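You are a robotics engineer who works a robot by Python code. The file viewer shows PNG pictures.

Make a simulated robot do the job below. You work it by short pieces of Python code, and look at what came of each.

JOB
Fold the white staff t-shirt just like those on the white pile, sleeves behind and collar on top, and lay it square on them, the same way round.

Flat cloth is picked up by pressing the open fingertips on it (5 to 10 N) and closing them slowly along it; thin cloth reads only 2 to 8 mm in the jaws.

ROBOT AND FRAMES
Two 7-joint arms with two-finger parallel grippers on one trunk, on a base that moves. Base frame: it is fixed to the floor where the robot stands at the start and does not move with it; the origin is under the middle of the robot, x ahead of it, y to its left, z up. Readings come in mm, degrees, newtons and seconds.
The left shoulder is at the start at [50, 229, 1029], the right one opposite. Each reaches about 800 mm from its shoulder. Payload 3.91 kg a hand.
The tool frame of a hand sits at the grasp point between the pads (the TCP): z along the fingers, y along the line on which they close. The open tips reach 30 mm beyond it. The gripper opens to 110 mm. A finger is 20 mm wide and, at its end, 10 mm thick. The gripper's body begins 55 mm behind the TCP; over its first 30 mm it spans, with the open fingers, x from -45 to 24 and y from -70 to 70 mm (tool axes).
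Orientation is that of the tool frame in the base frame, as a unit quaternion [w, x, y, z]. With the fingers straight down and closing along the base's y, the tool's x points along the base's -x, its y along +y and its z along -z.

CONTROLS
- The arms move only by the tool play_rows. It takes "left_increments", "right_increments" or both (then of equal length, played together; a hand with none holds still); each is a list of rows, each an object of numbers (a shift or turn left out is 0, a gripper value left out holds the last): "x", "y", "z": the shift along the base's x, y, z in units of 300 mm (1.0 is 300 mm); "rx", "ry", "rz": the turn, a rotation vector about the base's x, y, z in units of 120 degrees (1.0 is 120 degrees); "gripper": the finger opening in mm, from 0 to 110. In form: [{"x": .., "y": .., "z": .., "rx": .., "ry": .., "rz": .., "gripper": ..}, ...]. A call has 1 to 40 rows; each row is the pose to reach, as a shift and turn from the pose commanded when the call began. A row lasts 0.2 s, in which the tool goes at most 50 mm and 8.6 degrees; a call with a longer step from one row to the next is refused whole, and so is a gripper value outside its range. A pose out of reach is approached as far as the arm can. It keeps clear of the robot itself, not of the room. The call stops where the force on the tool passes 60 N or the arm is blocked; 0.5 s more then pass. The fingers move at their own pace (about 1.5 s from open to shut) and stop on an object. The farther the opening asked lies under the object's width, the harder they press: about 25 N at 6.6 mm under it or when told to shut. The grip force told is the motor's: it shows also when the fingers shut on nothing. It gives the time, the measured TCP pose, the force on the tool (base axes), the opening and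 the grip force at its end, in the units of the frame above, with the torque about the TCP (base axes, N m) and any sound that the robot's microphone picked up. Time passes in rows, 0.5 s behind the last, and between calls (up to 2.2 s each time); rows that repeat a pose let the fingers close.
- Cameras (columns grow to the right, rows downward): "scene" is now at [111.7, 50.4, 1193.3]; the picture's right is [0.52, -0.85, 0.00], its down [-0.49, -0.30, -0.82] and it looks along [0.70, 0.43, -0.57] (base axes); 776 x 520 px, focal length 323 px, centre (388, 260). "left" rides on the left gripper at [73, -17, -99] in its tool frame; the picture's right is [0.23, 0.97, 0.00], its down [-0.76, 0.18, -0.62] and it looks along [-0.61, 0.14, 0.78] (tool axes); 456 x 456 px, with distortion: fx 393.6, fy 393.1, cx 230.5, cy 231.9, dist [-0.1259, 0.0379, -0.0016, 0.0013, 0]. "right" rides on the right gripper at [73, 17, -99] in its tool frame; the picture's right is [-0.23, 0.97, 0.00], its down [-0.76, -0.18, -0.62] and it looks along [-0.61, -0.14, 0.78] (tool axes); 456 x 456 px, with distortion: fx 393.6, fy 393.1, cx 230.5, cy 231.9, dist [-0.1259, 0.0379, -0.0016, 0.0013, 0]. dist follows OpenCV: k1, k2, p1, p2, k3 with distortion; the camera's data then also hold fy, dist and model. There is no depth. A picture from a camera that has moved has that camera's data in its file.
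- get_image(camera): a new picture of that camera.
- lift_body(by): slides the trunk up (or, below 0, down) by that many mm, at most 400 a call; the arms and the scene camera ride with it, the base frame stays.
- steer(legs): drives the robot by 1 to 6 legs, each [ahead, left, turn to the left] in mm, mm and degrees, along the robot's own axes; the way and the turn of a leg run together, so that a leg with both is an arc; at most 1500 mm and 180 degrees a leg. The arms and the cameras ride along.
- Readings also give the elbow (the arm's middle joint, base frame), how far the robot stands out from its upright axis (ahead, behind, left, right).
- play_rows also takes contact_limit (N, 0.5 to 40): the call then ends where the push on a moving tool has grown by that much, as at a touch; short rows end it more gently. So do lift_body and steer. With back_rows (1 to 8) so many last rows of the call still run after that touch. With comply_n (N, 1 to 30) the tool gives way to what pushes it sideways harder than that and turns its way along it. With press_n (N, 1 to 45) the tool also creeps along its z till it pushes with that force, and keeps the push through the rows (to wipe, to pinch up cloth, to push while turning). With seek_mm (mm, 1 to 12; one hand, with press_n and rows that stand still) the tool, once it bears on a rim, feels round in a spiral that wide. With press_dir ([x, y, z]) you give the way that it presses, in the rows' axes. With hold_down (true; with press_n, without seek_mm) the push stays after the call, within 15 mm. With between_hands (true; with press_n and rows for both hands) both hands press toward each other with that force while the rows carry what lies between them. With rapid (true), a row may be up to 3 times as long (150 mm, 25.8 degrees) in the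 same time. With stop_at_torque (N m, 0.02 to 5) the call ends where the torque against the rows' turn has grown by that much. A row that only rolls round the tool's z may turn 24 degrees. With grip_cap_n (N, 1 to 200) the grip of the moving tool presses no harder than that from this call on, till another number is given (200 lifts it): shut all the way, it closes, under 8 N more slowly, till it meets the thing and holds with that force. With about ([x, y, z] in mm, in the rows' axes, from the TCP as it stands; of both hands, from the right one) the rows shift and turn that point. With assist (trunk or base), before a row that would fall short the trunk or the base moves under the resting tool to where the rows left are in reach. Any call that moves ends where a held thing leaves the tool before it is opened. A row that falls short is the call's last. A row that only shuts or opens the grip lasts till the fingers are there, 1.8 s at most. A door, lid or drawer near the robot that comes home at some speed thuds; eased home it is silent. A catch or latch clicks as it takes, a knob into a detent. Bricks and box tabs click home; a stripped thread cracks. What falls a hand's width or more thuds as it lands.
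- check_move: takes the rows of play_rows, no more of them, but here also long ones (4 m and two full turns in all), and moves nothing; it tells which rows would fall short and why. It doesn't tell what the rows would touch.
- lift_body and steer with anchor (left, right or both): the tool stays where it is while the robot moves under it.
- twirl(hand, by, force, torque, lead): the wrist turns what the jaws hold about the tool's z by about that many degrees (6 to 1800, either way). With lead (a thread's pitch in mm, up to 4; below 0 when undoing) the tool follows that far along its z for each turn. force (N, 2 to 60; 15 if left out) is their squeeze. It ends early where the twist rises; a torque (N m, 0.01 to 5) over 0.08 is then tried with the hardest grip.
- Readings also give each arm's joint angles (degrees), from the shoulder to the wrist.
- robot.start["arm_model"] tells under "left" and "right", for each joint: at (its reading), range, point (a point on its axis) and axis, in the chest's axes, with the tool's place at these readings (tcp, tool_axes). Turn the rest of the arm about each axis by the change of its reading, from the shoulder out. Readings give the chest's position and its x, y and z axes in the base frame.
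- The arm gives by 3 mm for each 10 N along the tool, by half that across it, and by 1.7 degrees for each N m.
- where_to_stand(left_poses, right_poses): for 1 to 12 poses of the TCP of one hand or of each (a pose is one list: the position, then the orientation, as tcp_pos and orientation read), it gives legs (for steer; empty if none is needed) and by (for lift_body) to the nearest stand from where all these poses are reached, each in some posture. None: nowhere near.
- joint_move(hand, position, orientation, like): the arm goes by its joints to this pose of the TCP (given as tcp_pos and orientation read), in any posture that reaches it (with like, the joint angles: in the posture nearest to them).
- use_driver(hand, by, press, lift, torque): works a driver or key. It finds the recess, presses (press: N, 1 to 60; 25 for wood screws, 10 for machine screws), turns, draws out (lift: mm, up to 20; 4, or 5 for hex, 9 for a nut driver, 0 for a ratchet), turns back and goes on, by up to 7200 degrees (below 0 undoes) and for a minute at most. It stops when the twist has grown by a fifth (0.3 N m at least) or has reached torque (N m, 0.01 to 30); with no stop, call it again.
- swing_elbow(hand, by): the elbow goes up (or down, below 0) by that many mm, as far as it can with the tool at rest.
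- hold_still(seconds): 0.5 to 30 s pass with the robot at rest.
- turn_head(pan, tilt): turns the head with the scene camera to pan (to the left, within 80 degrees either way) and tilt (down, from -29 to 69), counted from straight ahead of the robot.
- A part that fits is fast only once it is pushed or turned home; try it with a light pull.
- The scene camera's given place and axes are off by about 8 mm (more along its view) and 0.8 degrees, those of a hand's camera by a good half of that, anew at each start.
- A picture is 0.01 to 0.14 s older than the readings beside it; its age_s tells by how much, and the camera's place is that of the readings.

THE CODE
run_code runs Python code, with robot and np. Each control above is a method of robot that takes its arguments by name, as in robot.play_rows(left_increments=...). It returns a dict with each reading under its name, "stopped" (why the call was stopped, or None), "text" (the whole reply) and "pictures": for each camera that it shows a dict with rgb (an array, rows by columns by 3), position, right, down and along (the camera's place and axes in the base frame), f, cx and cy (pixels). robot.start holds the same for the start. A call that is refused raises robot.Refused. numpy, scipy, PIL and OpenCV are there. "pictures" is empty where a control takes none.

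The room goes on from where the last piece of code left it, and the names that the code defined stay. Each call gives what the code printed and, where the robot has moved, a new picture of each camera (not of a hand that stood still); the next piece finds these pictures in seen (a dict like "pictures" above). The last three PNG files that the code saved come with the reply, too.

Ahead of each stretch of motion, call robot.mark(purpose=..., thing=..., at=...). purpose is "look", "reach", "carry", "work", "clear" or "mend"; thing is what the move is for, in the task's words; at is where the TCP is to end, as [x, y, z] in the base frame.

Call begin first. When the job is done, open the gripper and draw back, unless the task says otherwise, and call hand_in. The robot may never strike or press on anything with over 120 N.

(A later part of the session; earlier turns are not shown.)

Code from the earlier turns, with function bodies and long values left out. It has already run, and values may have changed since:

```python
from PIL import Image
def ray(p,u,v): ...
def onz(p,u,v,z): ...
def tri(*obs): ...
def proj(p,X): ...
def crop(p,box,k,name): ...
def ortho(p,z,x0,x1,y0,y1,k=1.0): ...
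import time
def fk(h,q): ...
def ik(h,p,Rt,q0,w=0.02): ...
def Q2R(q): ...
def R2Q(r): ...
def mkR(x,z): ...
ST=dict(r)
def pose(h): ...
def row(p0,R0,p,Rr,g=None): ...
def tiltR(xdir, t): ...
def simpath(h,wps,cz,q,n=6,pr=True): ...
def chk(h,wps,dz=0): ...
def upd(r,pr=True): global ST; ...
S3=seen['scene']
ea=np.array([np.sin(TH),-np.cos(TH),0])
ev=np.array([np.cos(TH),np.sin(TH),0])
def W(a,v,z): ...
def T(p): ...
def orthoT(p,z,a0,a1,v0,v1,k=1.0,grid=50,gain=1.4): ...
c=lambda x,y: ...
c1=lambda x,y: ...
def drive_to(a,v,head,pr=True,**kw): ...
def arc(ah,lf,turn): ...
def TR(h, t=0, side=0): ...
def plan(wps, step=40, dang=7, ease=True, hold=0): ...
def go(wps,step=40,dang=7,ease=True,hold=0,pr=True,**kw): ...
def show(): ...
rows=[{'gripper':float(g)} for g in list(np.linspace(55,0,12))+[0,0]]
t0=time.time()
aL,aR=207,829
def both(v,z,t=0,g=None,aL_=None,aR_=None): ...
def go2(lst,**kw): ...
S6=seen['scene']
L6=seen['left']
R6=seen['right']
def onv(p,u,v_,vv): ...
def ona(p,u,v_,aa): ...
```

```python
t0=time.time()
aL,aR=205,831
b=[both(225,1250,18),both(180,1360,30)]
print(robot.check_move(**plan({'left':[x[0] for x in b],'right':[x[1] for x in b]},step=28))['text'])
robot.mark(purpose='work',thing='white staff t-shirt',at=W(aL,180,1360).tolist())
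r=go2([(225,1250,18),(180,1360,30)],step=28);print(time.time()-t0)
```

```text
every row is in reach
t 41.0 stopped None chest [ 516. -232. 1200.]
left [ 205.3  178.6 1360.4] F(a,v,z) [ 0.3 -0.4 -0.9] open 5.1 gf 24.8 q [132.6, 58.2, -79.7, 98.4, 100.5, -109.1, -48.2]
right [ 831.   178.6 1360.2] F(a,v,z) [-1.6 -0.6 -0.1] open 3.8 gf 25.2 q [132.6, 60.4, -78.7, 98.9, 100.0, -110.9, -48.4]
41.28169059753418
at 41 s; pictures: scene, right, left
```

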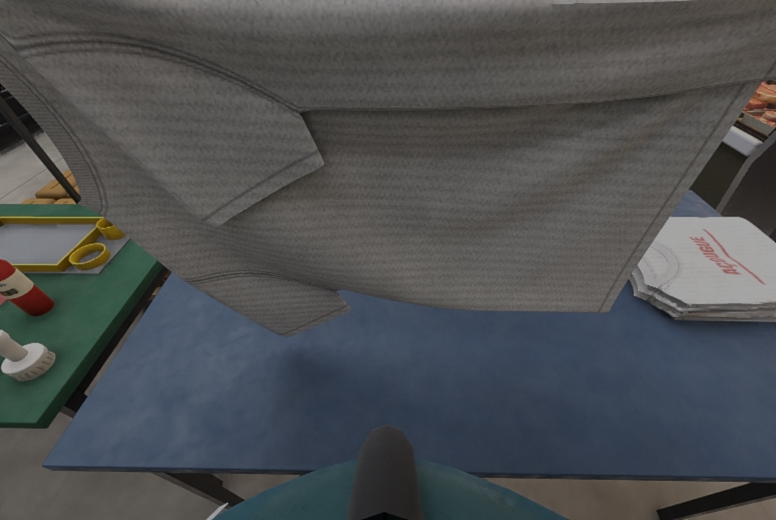

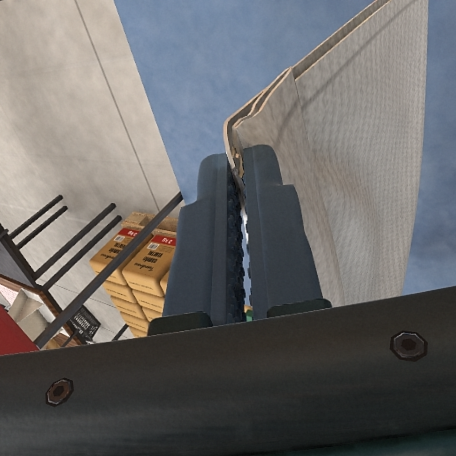

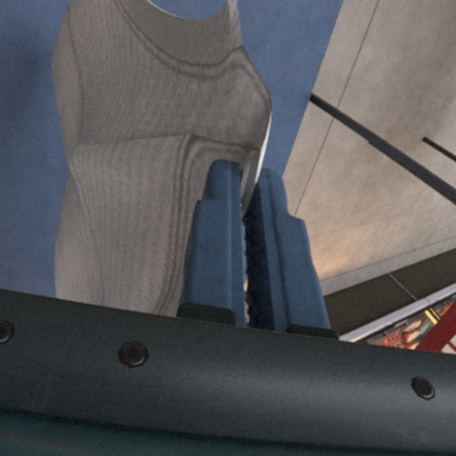

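```python
def pics():
    o={}
    for c_ in ('scene','left','right'):
        r_=robot.get_image(camera=c_);o[c_]=r_['pictures'][c_]
    print('t',r_.get('t'));return o
P7=pics()
def save(p,name,k=2,gain=1.5,box=None):
    im=Image.fromarray(np.clip(p['rgb']*float(gain),0,255).astype(np.uint8))
    if box: im=im.crop(box)
    im.resize((int(im.width*k),int(im.height*k)),Image.BICUBIC).save(name)
save(P7['scene'],'c.png');save(P7['left'],'l.png',gain=1.2);save(P7['right'],'r.png',gain=1.2)
```

```text
t None
at 46 s; pictures: c.png, l.png, r.png
```

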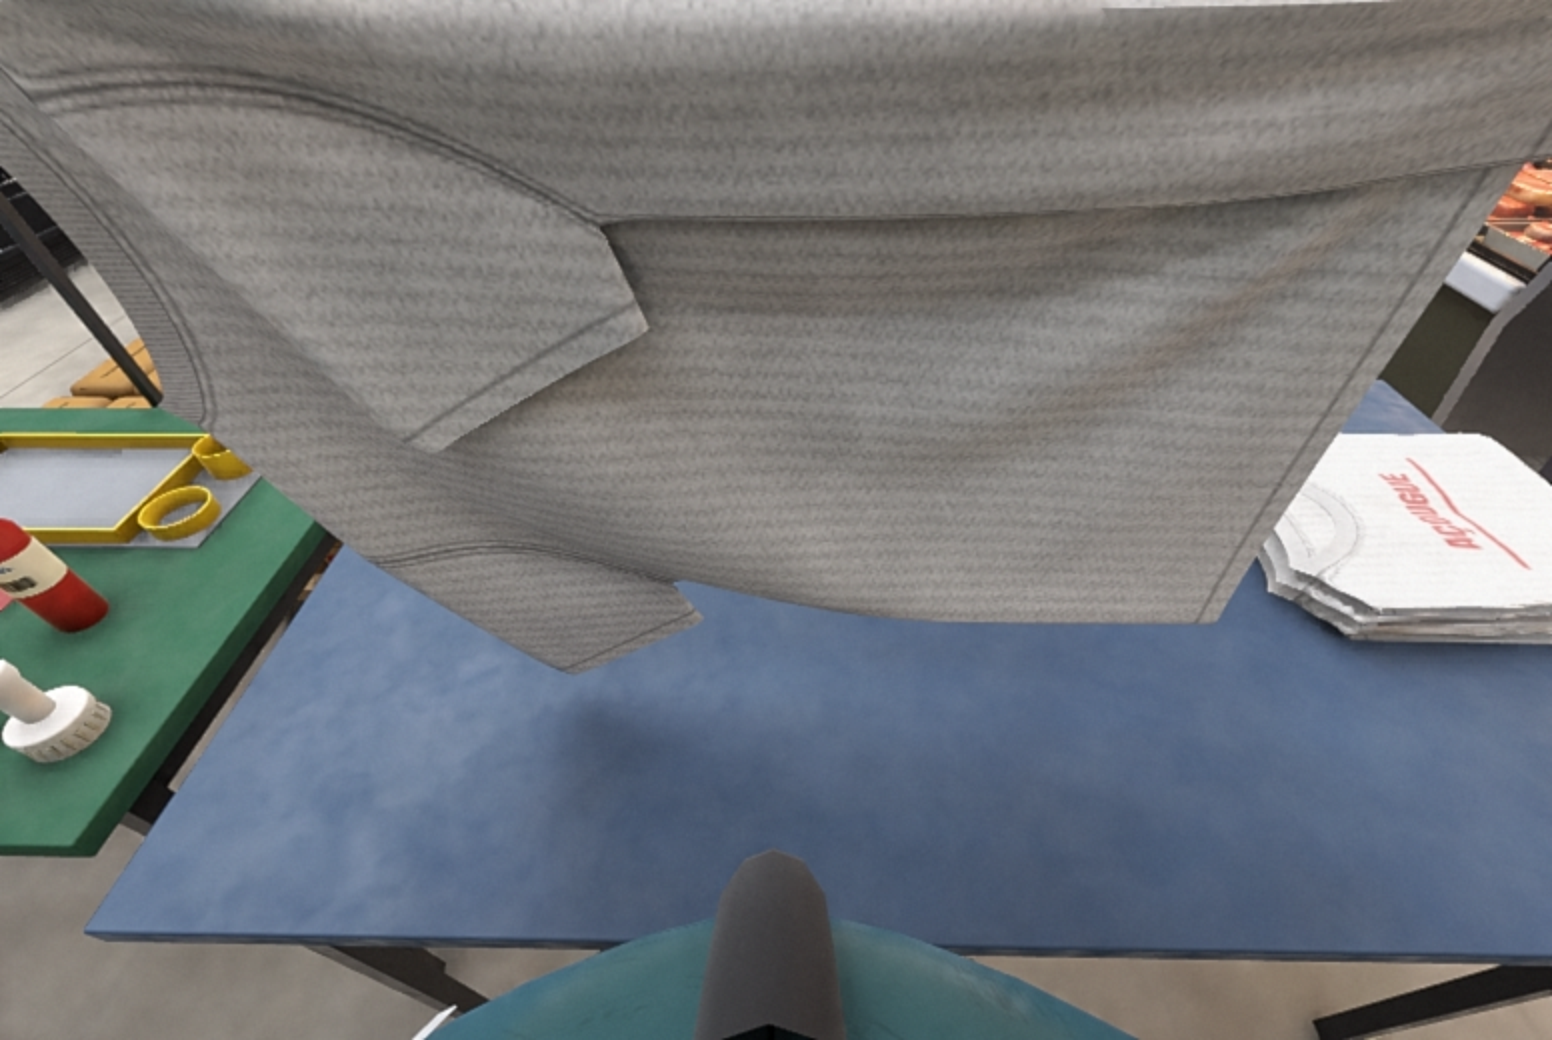

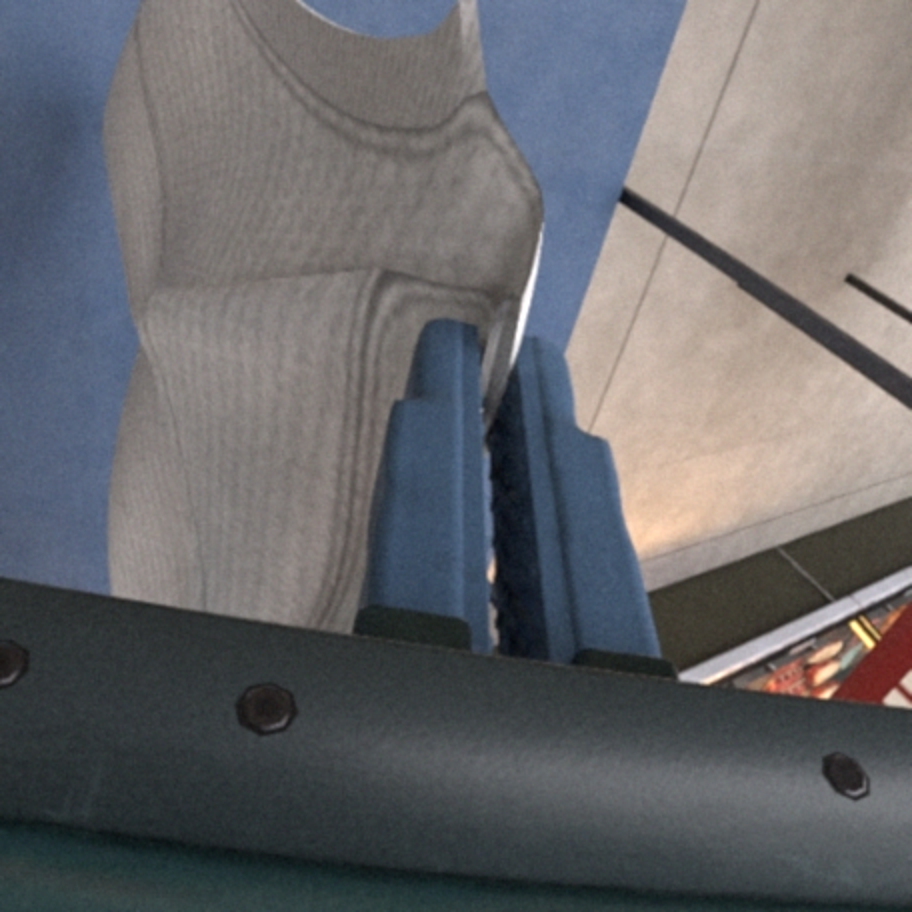

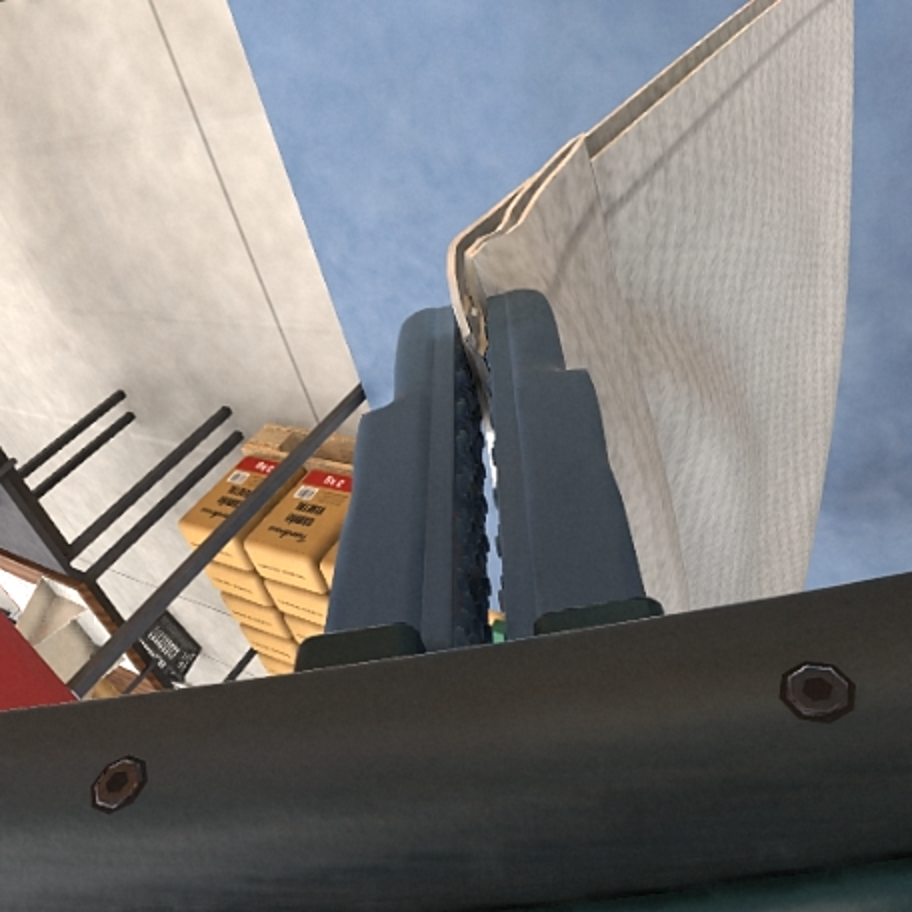

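```python
S7=P7['scene']
for n,uv,aa in [('slv tip2',(287,337),316),('slv2b',(352,310),449),('pit2',(339,291),437),('hem2',(608,312),845),('sh2',(190,283),207),('slvtip1',(219,226),316),('pit1',(301,112),437),('hem1',(772,78),845),('neck2',(80,202),148)]:
    print(n,ona(S7,*uv,aa),onv(S7,*uv,195))
print(T(S7['position']))
```

```text
slv tip2 [316. 217. 804.] [329. 195. 840.]
slv2b [449. 211. 901.] [452. 195. 923.]
pit2 [437. 193. 974.] [436. 195. 971.]
hem2 [845. 181. 944.] [860. 195. 925.]
sh2 [207. 206. 973.] [218. 195. 986.]
slvtip1 [ 316.  174. 1112.] [ 301.  195. 1095.]
pit1 [ 437.  166. 1243.] [ 429.  195. 1232.]
hem1 [ 845.  202. 1260.] [ 838.  195. 1262.]
neck2 [ 148.  198. 1127.] [ 152.  195. 1129.]
[ 513.93216198 -113.39644314 1347.3       ]
at 46 s; pictures: none, as the robot has not moved
```

```python
t0=time.time()
b=[both(225,1322,29),both(455,1092,22)]
print(robot.check_move(**plan({'left':[x[0] for x in b],'right':[x[1] for x in b]},step=26))['text'])
robot.mark(purpose='work',thing='white staff t-shirt',at=W(aL,455,1092).tolist())
r=go2([(225,1322,29),(455,1092,22)],step=26);print(time.time()-t0)
```

```text
every row is in reach
t 49.9 stopped None chest [ 516. -231. 1200.]
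left [ 204.9  456.4 1091.9] F(a,v,z) [ 0.3 -0.2 -0.9] open 5.1 gf 24.9 q [97.4, 29.4, -91.4, 45.2, 86.9, -74.7, -74.4]
right [ 831.   456.1 1091.4] F(a,v,z) [-1.1 -0.5 -0.1] open 3.8 gf 24.9 q [97.3, 33.1, -90.9, 48.0, 86.5, -75.0, -73.6]
43.98811364173889
at 50 s; pictures: scene, right, left
```

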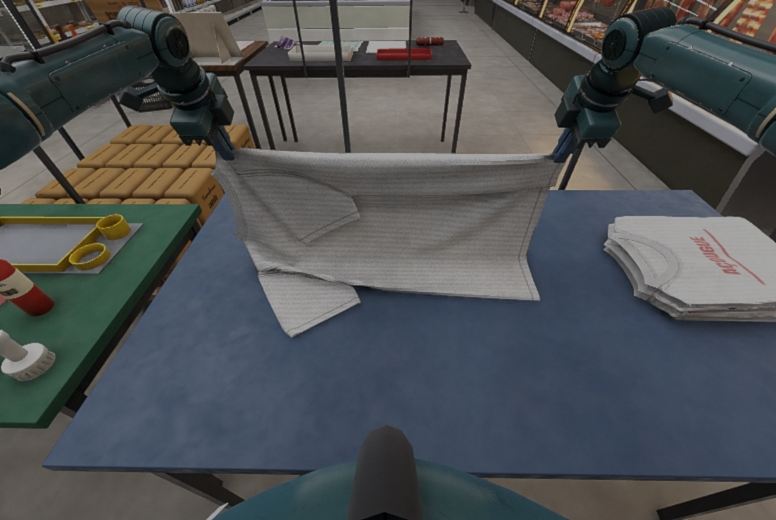

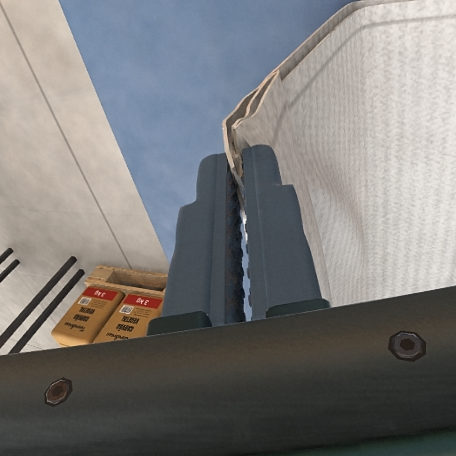

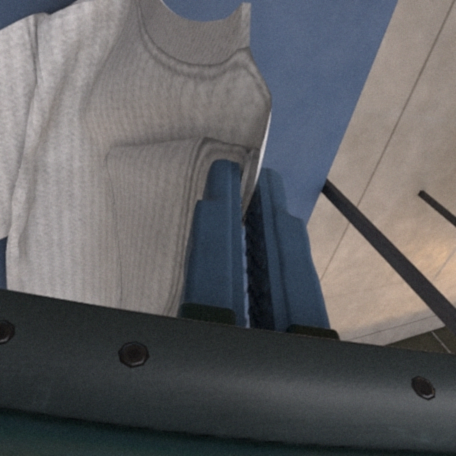

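```python
S8=seen['scene'];L8=seen['left'];R8=seen['right']
save(S8,'c.png',k=4,box=(190,130,590,350))
Zc=805
Image.fromarray(orthoT(S8,Zc,100,950,100,600,1.6)).save('o0.png')
Image.fromarray(np.hstack([orthoT(L8,Zc,100,600,200,700,1.5,gain=1.2),orthoT(R8,Zc,500,950,200,700,1.5,gain=1.2)])).save('o1.png')
```

```text
at 50 s; pictures: c.png, o0.png, o1.png
```

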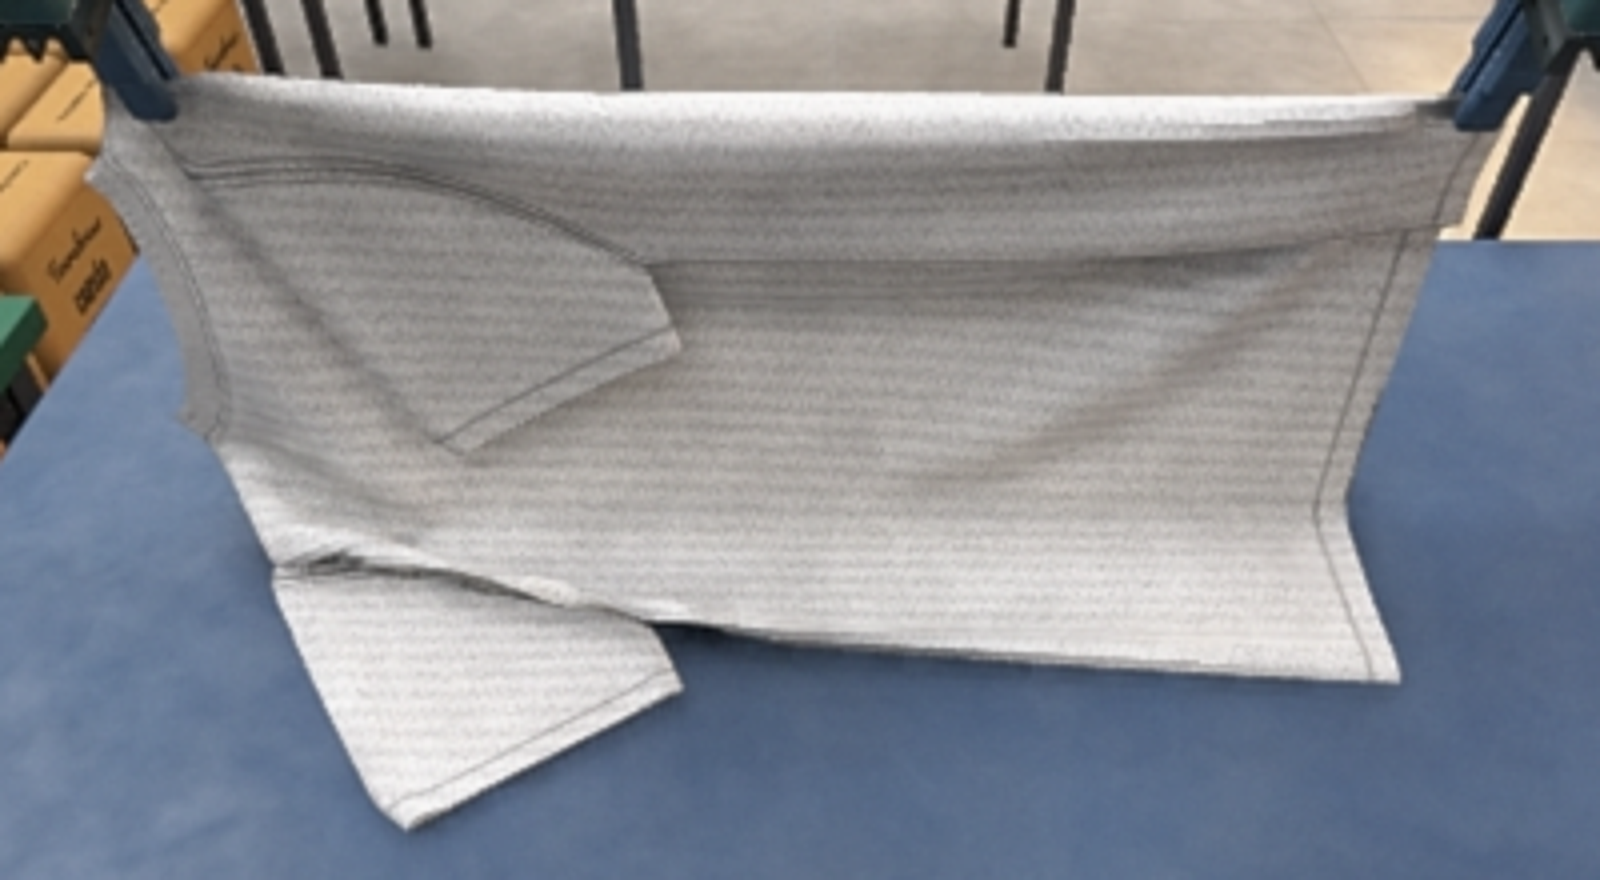

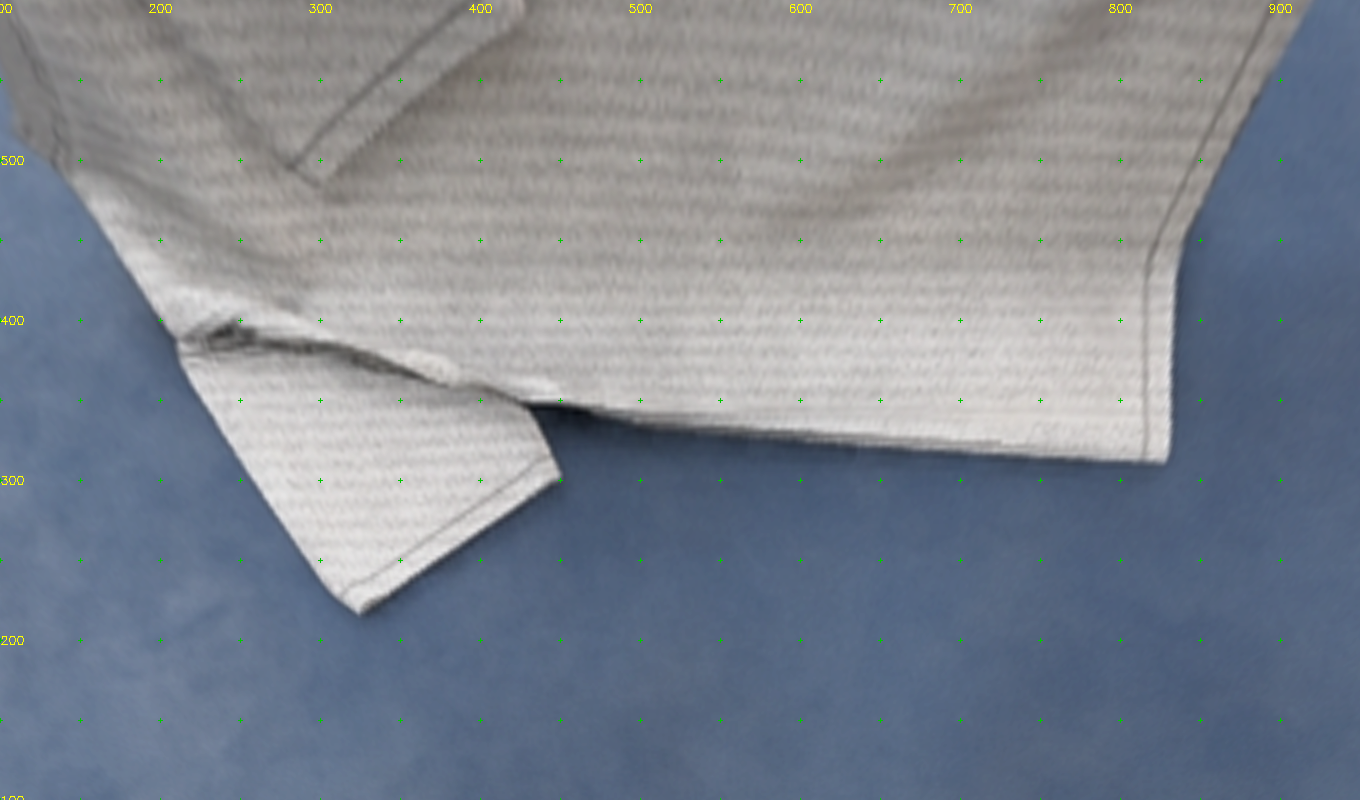

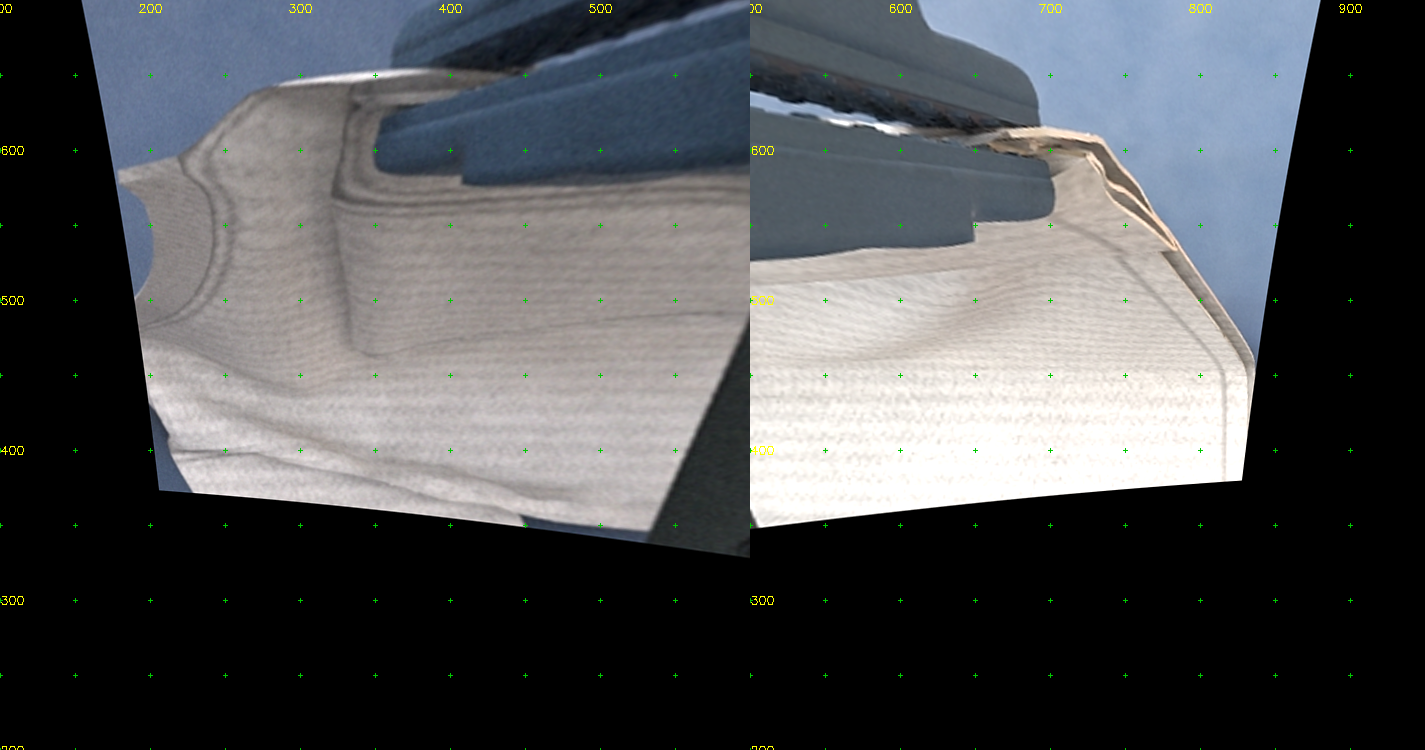

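```python
t0=time.time()
w={'left':[(W(aL,500,1082),TR('left',30),None)],'right':[(W(aR,500,1082),TR('right',30),None)]}
print(robot.check_move(**plan(w,step=15))['text'])
robot.mark(purpose='work',thing='white staff t-shirt',at=W(aL,500,1082).tolist())
r=go(w,step=15);print(time.time()-t0)
S9=robot.get_image(camera='scene')['pictures']['scene']
save(S9,'c.png',k=4,box=(190,120,590,340))
Image.fromarray(orthoT(S9,Zc,100,950,100,600,1.6)).save('o0.png')
```

```text
every row is in reach
t 52.5 stopped None chest [ 515. -231. 1200.]
left [ 205.   499.1 1081.7] F(a,v,z) [ 0.4 -0.3 -0.5] open 5.1 gf 25.6 q [94.3, 23.2, -89.0, 32.9, 85.1, -65.3, -80.0]
right [ 831.   499.6 1082. ] F(a,v,z) [-1.4 -0.8  0. ] open 3.8 gf 25.0 q [94.3, 26.9, -88.8, 36.0, 84.4, -65.8, -79.4]
21.186400651931763
at 53 s; pictures: scene, right, left, c.png, o0.png
```

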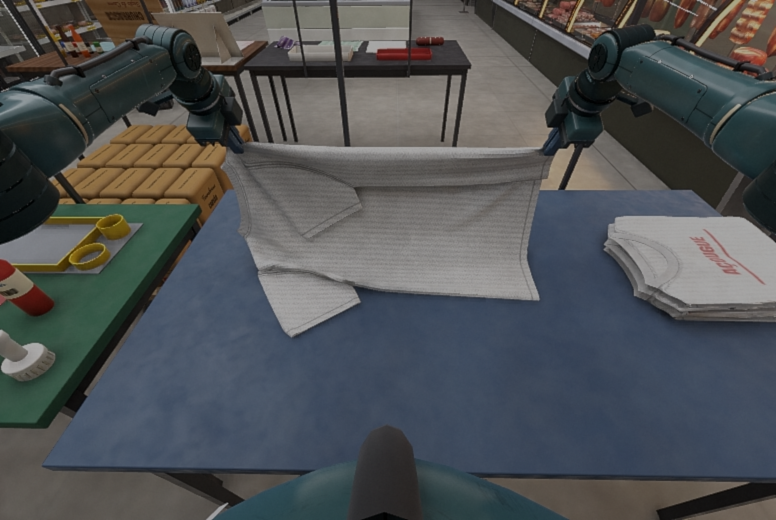

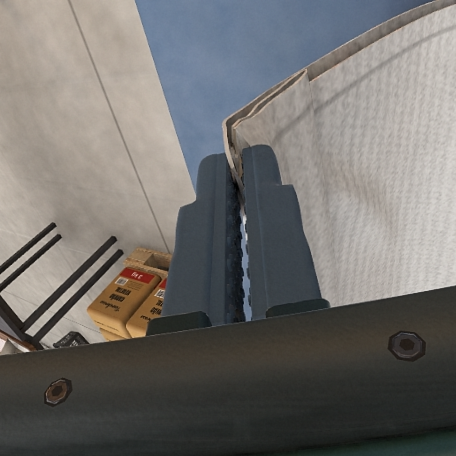

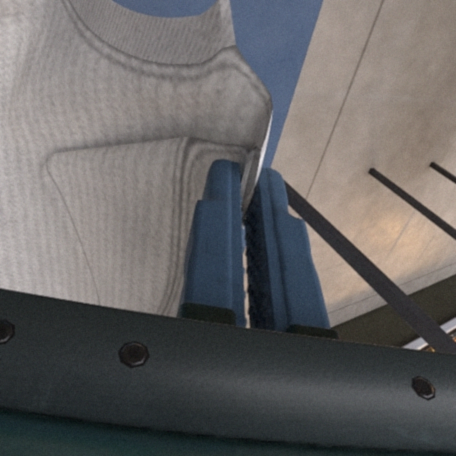

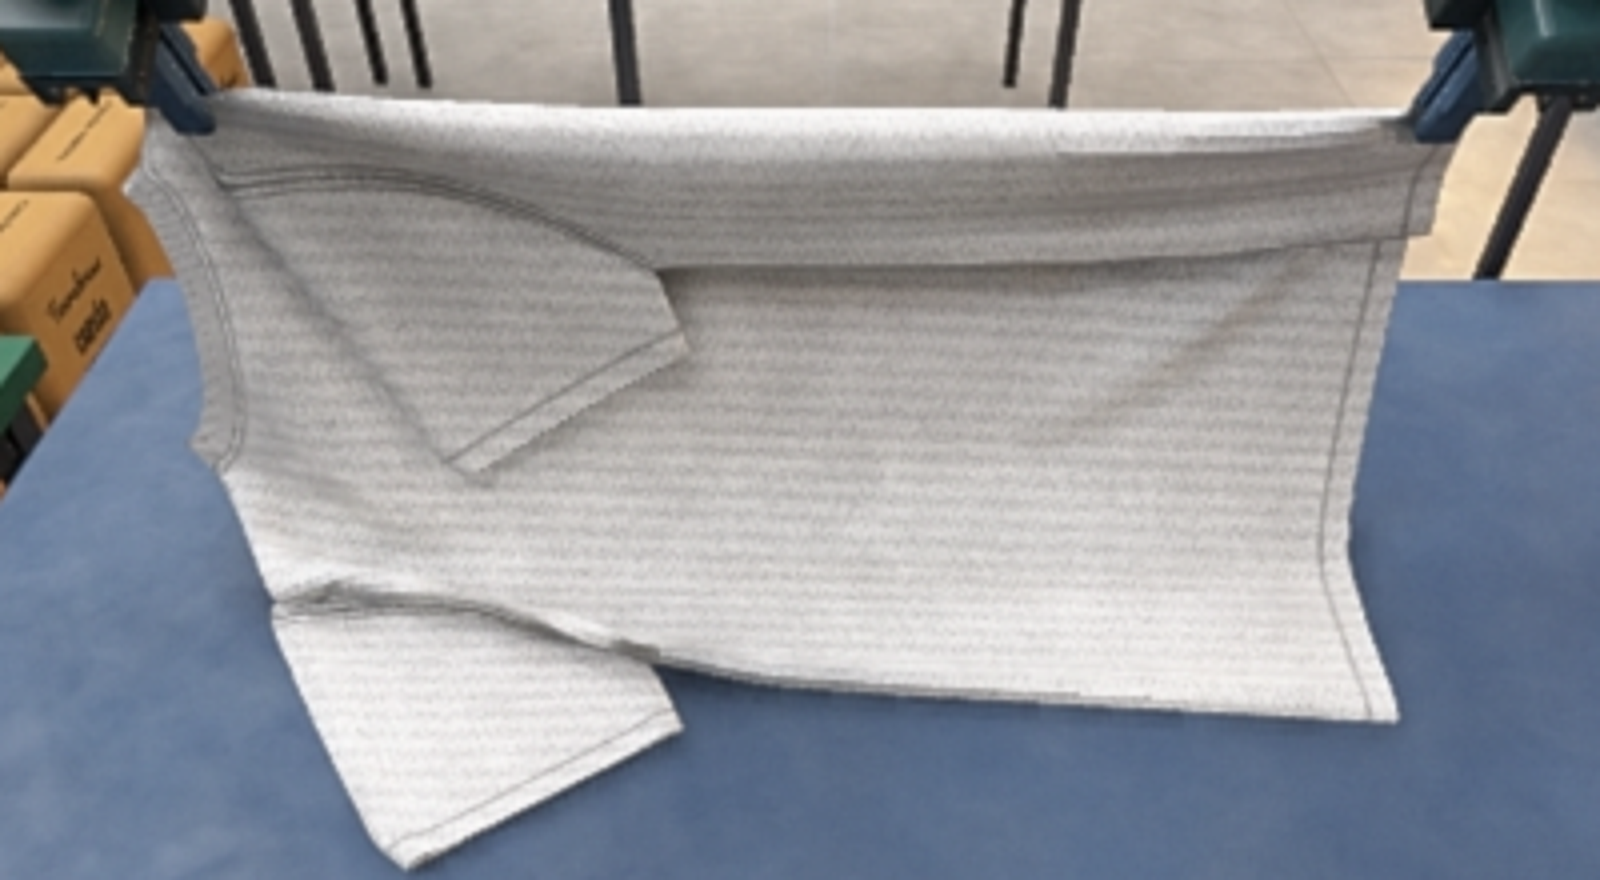

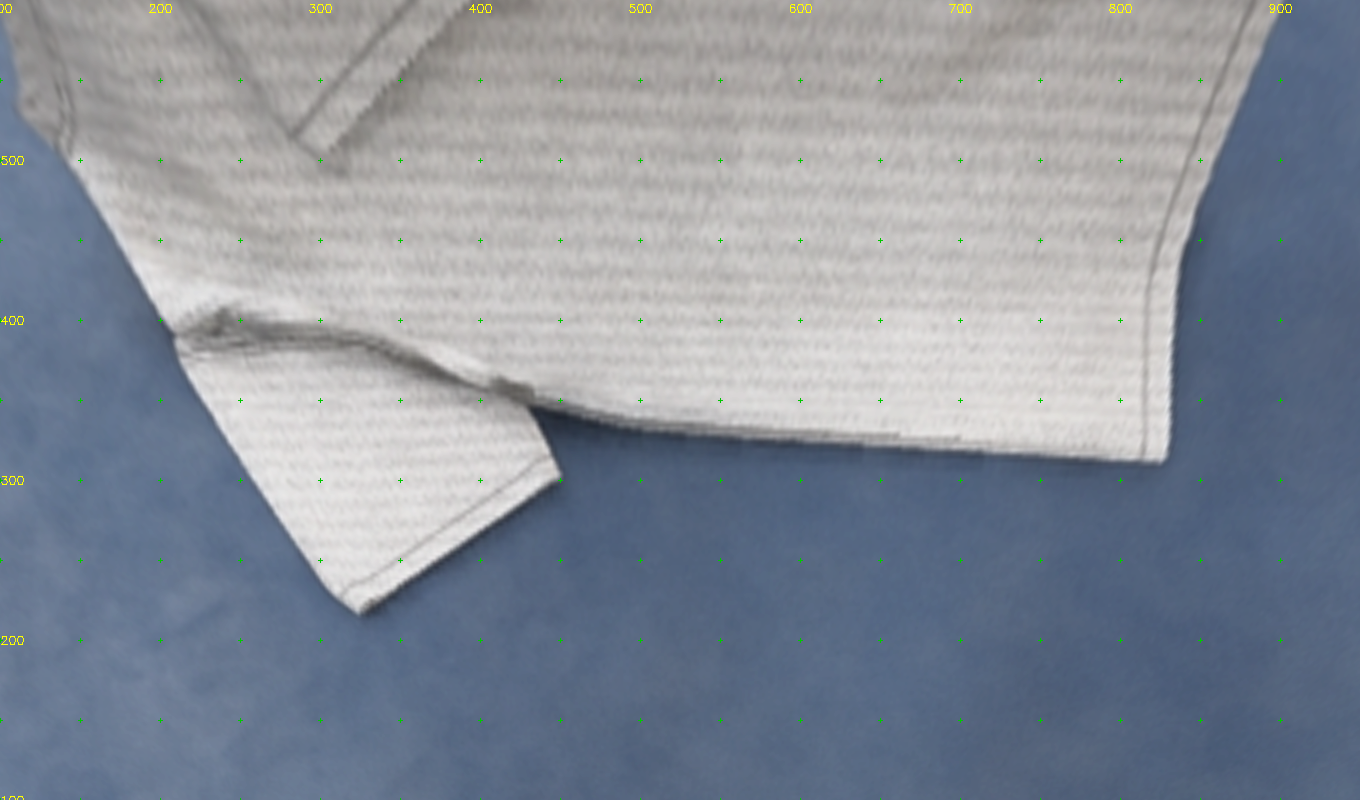

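```python
t0=time.time()
w={'left':[(W(204,425,1078),TR('left',30),None),(W(199,295,945),TR('left',38),None)],
   'right':[(W(829,400,1078),TR('right',30),None),(W(823,262,947),TR('right',38),None)]}
print(robot.check_move(**plan(w,step=22))['text'])
robot.mark(purpose='work',thing='white staff t-shirt',at=W(199,295,945).tolist())
r=go(w,step=22);print(time.time()-t0)
```

```text
every row is in reach
t 56.7 stopped None chest [ 515. -231. 1200.]
left [198.6 295.3 944.8] F(a,v,z) [ 0.2 -0.3 -0.1] open 5.1 gf 25.7 q [82.2, 65.1, -100.0, 108.6, 47.8, -51.0, -29.7]
right [822.5 261.7 947.2] F(a,v,z) [-1.  -0.5  0.2] open 3.8 gf 25.6 q [82.7, 71.1, -102.1, 118.1, 43.0, -53.5, -24.1]
45.072540521621704
at 57 s; pictures: scene, right, left
```

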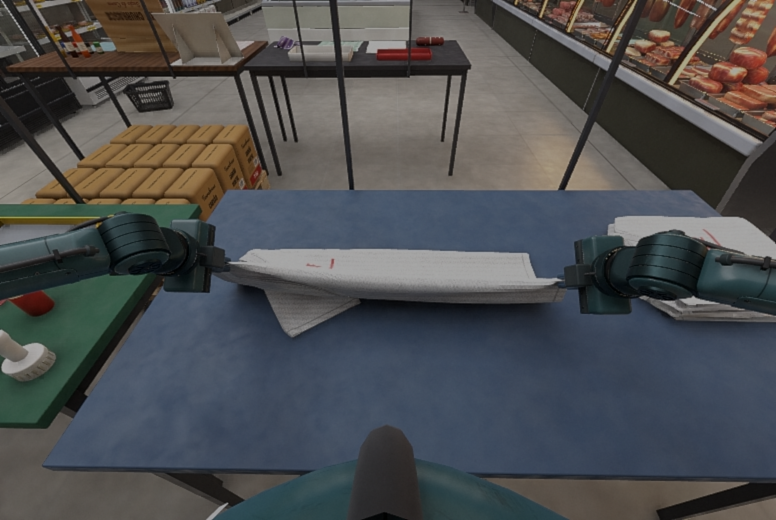

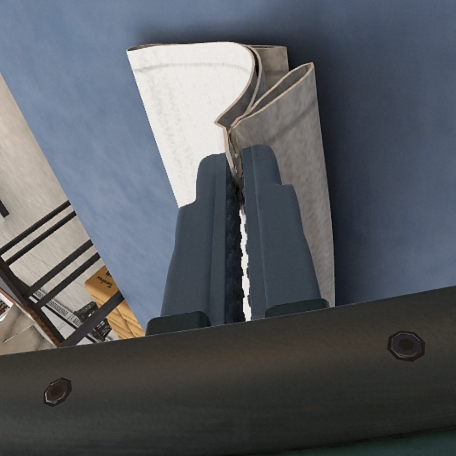

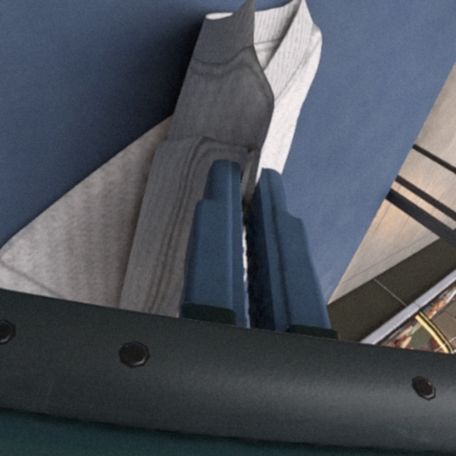

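```python
S10=seen['scene'];L10=seen['left'];R10=seen['right']
save(S10,'c.png',k=4,box=(190,220,590,350));save(R10,'r.png',k=4,gain=1,box=(110,20,350,230))
print('flap1 corner',ona(R10,313,63,836),'flap2 corner',ona(R10,287,46,832),'far fold',ona(R10,127,50,832),'tip',ona(R10,235,150,832))
for uv in [(556,302),(450,302),(370,298)]: print(uv,onv(S10,*uv,280),onv(S10,*uv,300))
```

```text
flap1 corner [836. 288. 844.] flap2 corner [832. 329. 802.] far fold [832. 510. 786.] tip [832. 278. 922.]
(556, 302) [839. 280. 840.] [856. 300. 814.]
(450, 302) [632. 280. 837.] [638. 300. 811.]
(370, 298) [474. 280. 847.] [472. 300. 822.]
at 57 s; pictures: c.png, r.png
```

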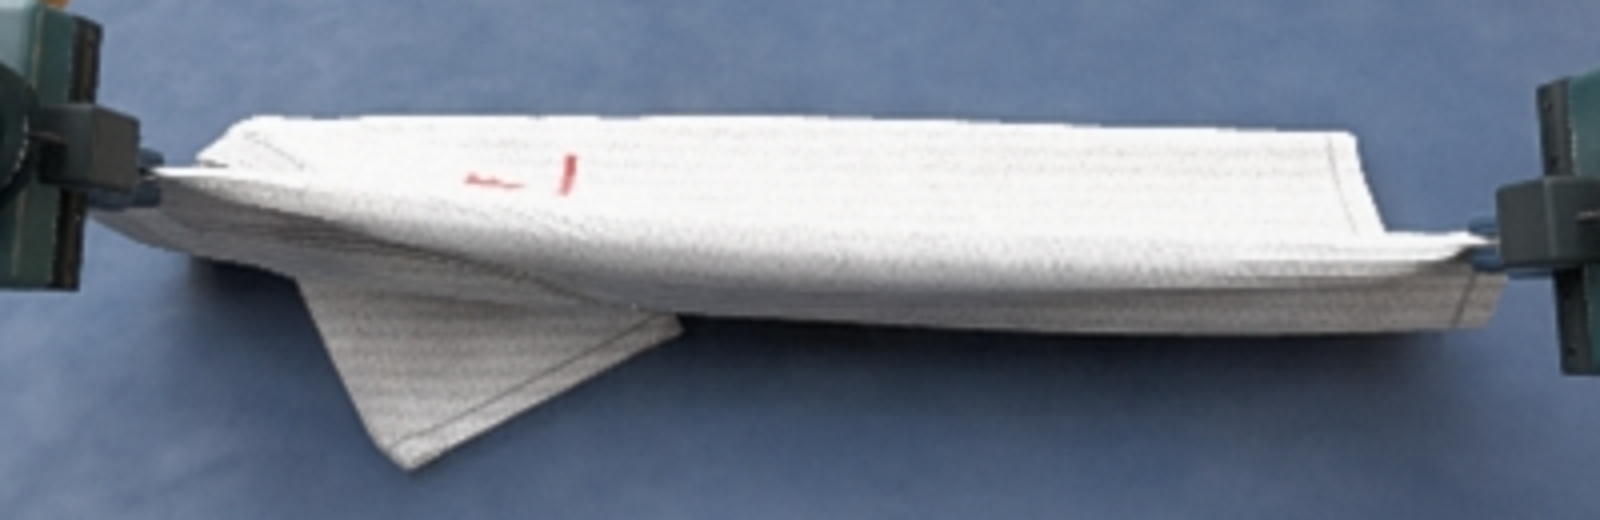

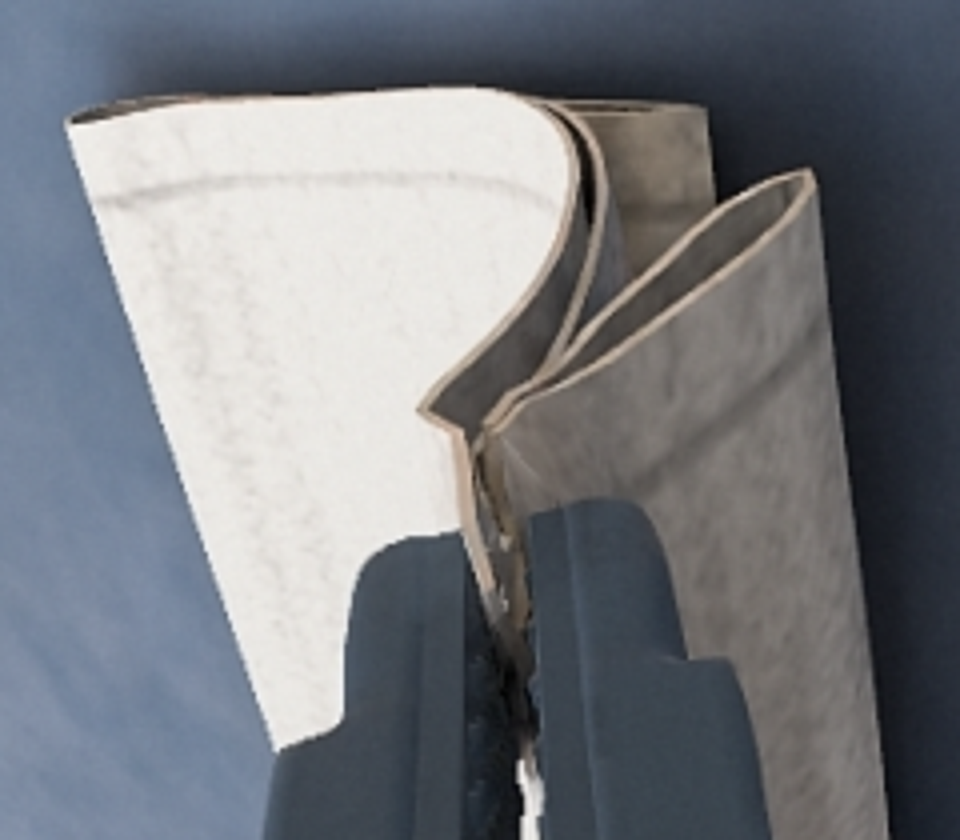

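```python
t0=time.time()
w={'left':[(W(198,255,895),TR('left',42),None),(W(197,215,860),TR('left',45),None),(W(196,183,846),TR('left',45),None)],
   'right':[(W(822,220,897),TR('right',42),None),(W(821,180,862),TR('right',45),None),(W(820,148,848),TR('right',45),None)]}
print(robot.check_move(**plan(w,step=18))['text'])
robot.mark(purpose='work',thing='white staff t-shirt',at=W(196,183,846).tolist())
r=go(w,step=18);print(time.time()-t0)
S11=robot.get_image(camera='scene')['pictures']['scene']
Image.fromarray(orthoT(S11,812,80,950,50,560,1.6,gain=1.2)).save('o0.png')
```

```text
every row is in reach
t 59.5 stopped None chest [ 516. -231. 1200.]
left [195.5 182.8 846.4] F(a,v,z) [-0.   0.2  0.1] open 5.1 gf 25.1 q [59.6, 74.3, -104.4, 121.7, 0.6, -46.1, 3.0]
right [820.9 148.4 847.9] F(a,v,z) [-0.8 -0.9  0.4] open 3.8 gf 25.2 q [57.6, 77.4, -107.8, 128.6, -6.2, -51.6, 8.0]
54.308974266052246
at 60 s; pictures: scene, right, left, o0.png
```

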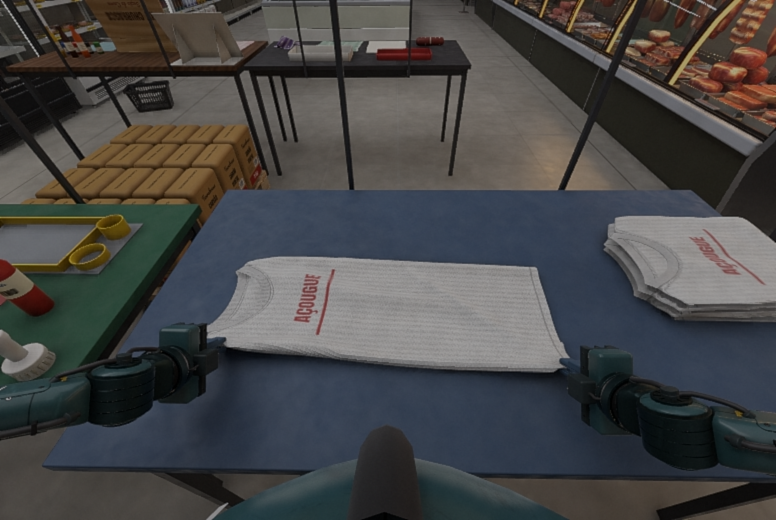

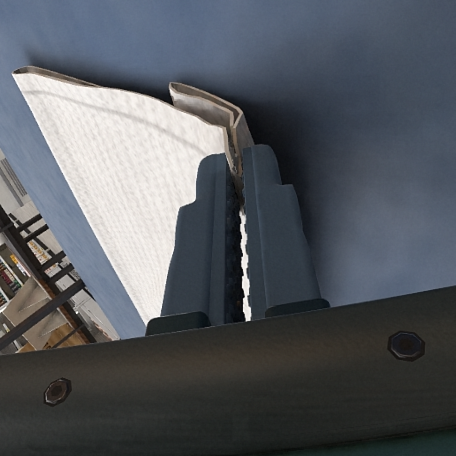

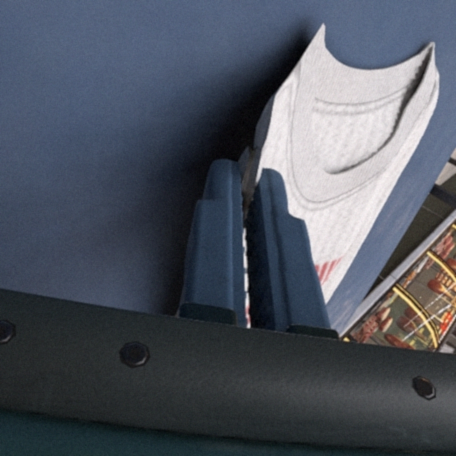

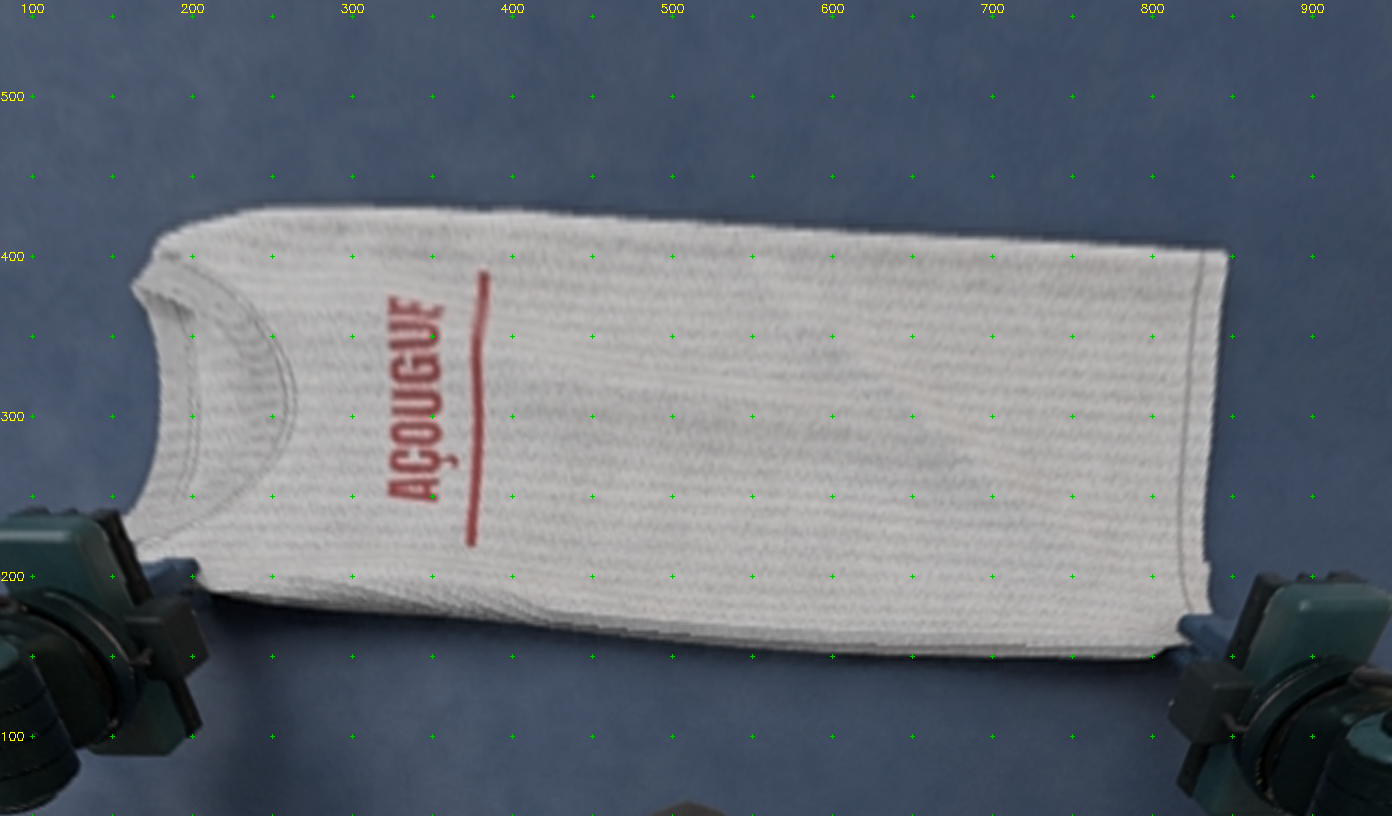

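```python
save(S11,'c.png',k=6,box=(590,200,776,335),gain=1.2)
a_=orthoT(S11,846,1000,1400,240,600,2.2,grid=20,gain=1.2)
b_=orthoT(S11,812,130,530,120,480,2.2,grid=20,gain=1.2)
Image.fromarray(np.hstack([b_,a_])).save('o0.png')
# fingertip check
for p,nm,a,v,z,t in [(S6,'S6',206.6,259.9,1076.1,5),(S6,'S6',829,259.9,1076.4,5),(S9,'S9',205,499.1,1081.7,30),(S9,'S9',831,499.6,1082,30),(S11,'S11',195.5,182.8,846.4,45),(S11,'S11',820.9,148.4,847.9,45)]:
    tip=W(a,v+30*np.sin(np.radians(t)),z-30*np.cos(np.radians(t)));print(nm,proj(p,tip).round(1))
for n,o in dict(NLtop=[(S3,*c(505,630)),(S11,686,303.5)],linen=[(S3,*c(874,455)),(S11,764,283.5)],linef=[(S3,*c(628,252)),(S11,704,229.5)]).items():
    X,e=tri(*o);print(n,T(X).round(1),e)
```

```text
S6 [[184.9 221.8]]
S6 [[605.2 224.9]]
S9 [[239.  140.6]]
S9 [[550.1 142. ]]
S11 [[218.  336.3]]
S11 [[565.  356.9]]
NLtop [1094.8  281.1  835.4] [2.1, 2.1]
linen [1268.   322.3  848.2] [3.8, 3.8]
linef [1260.   490.9  849.9] [3.5, 3.5]
at 60 s; pictures: c.png, o0.png
```

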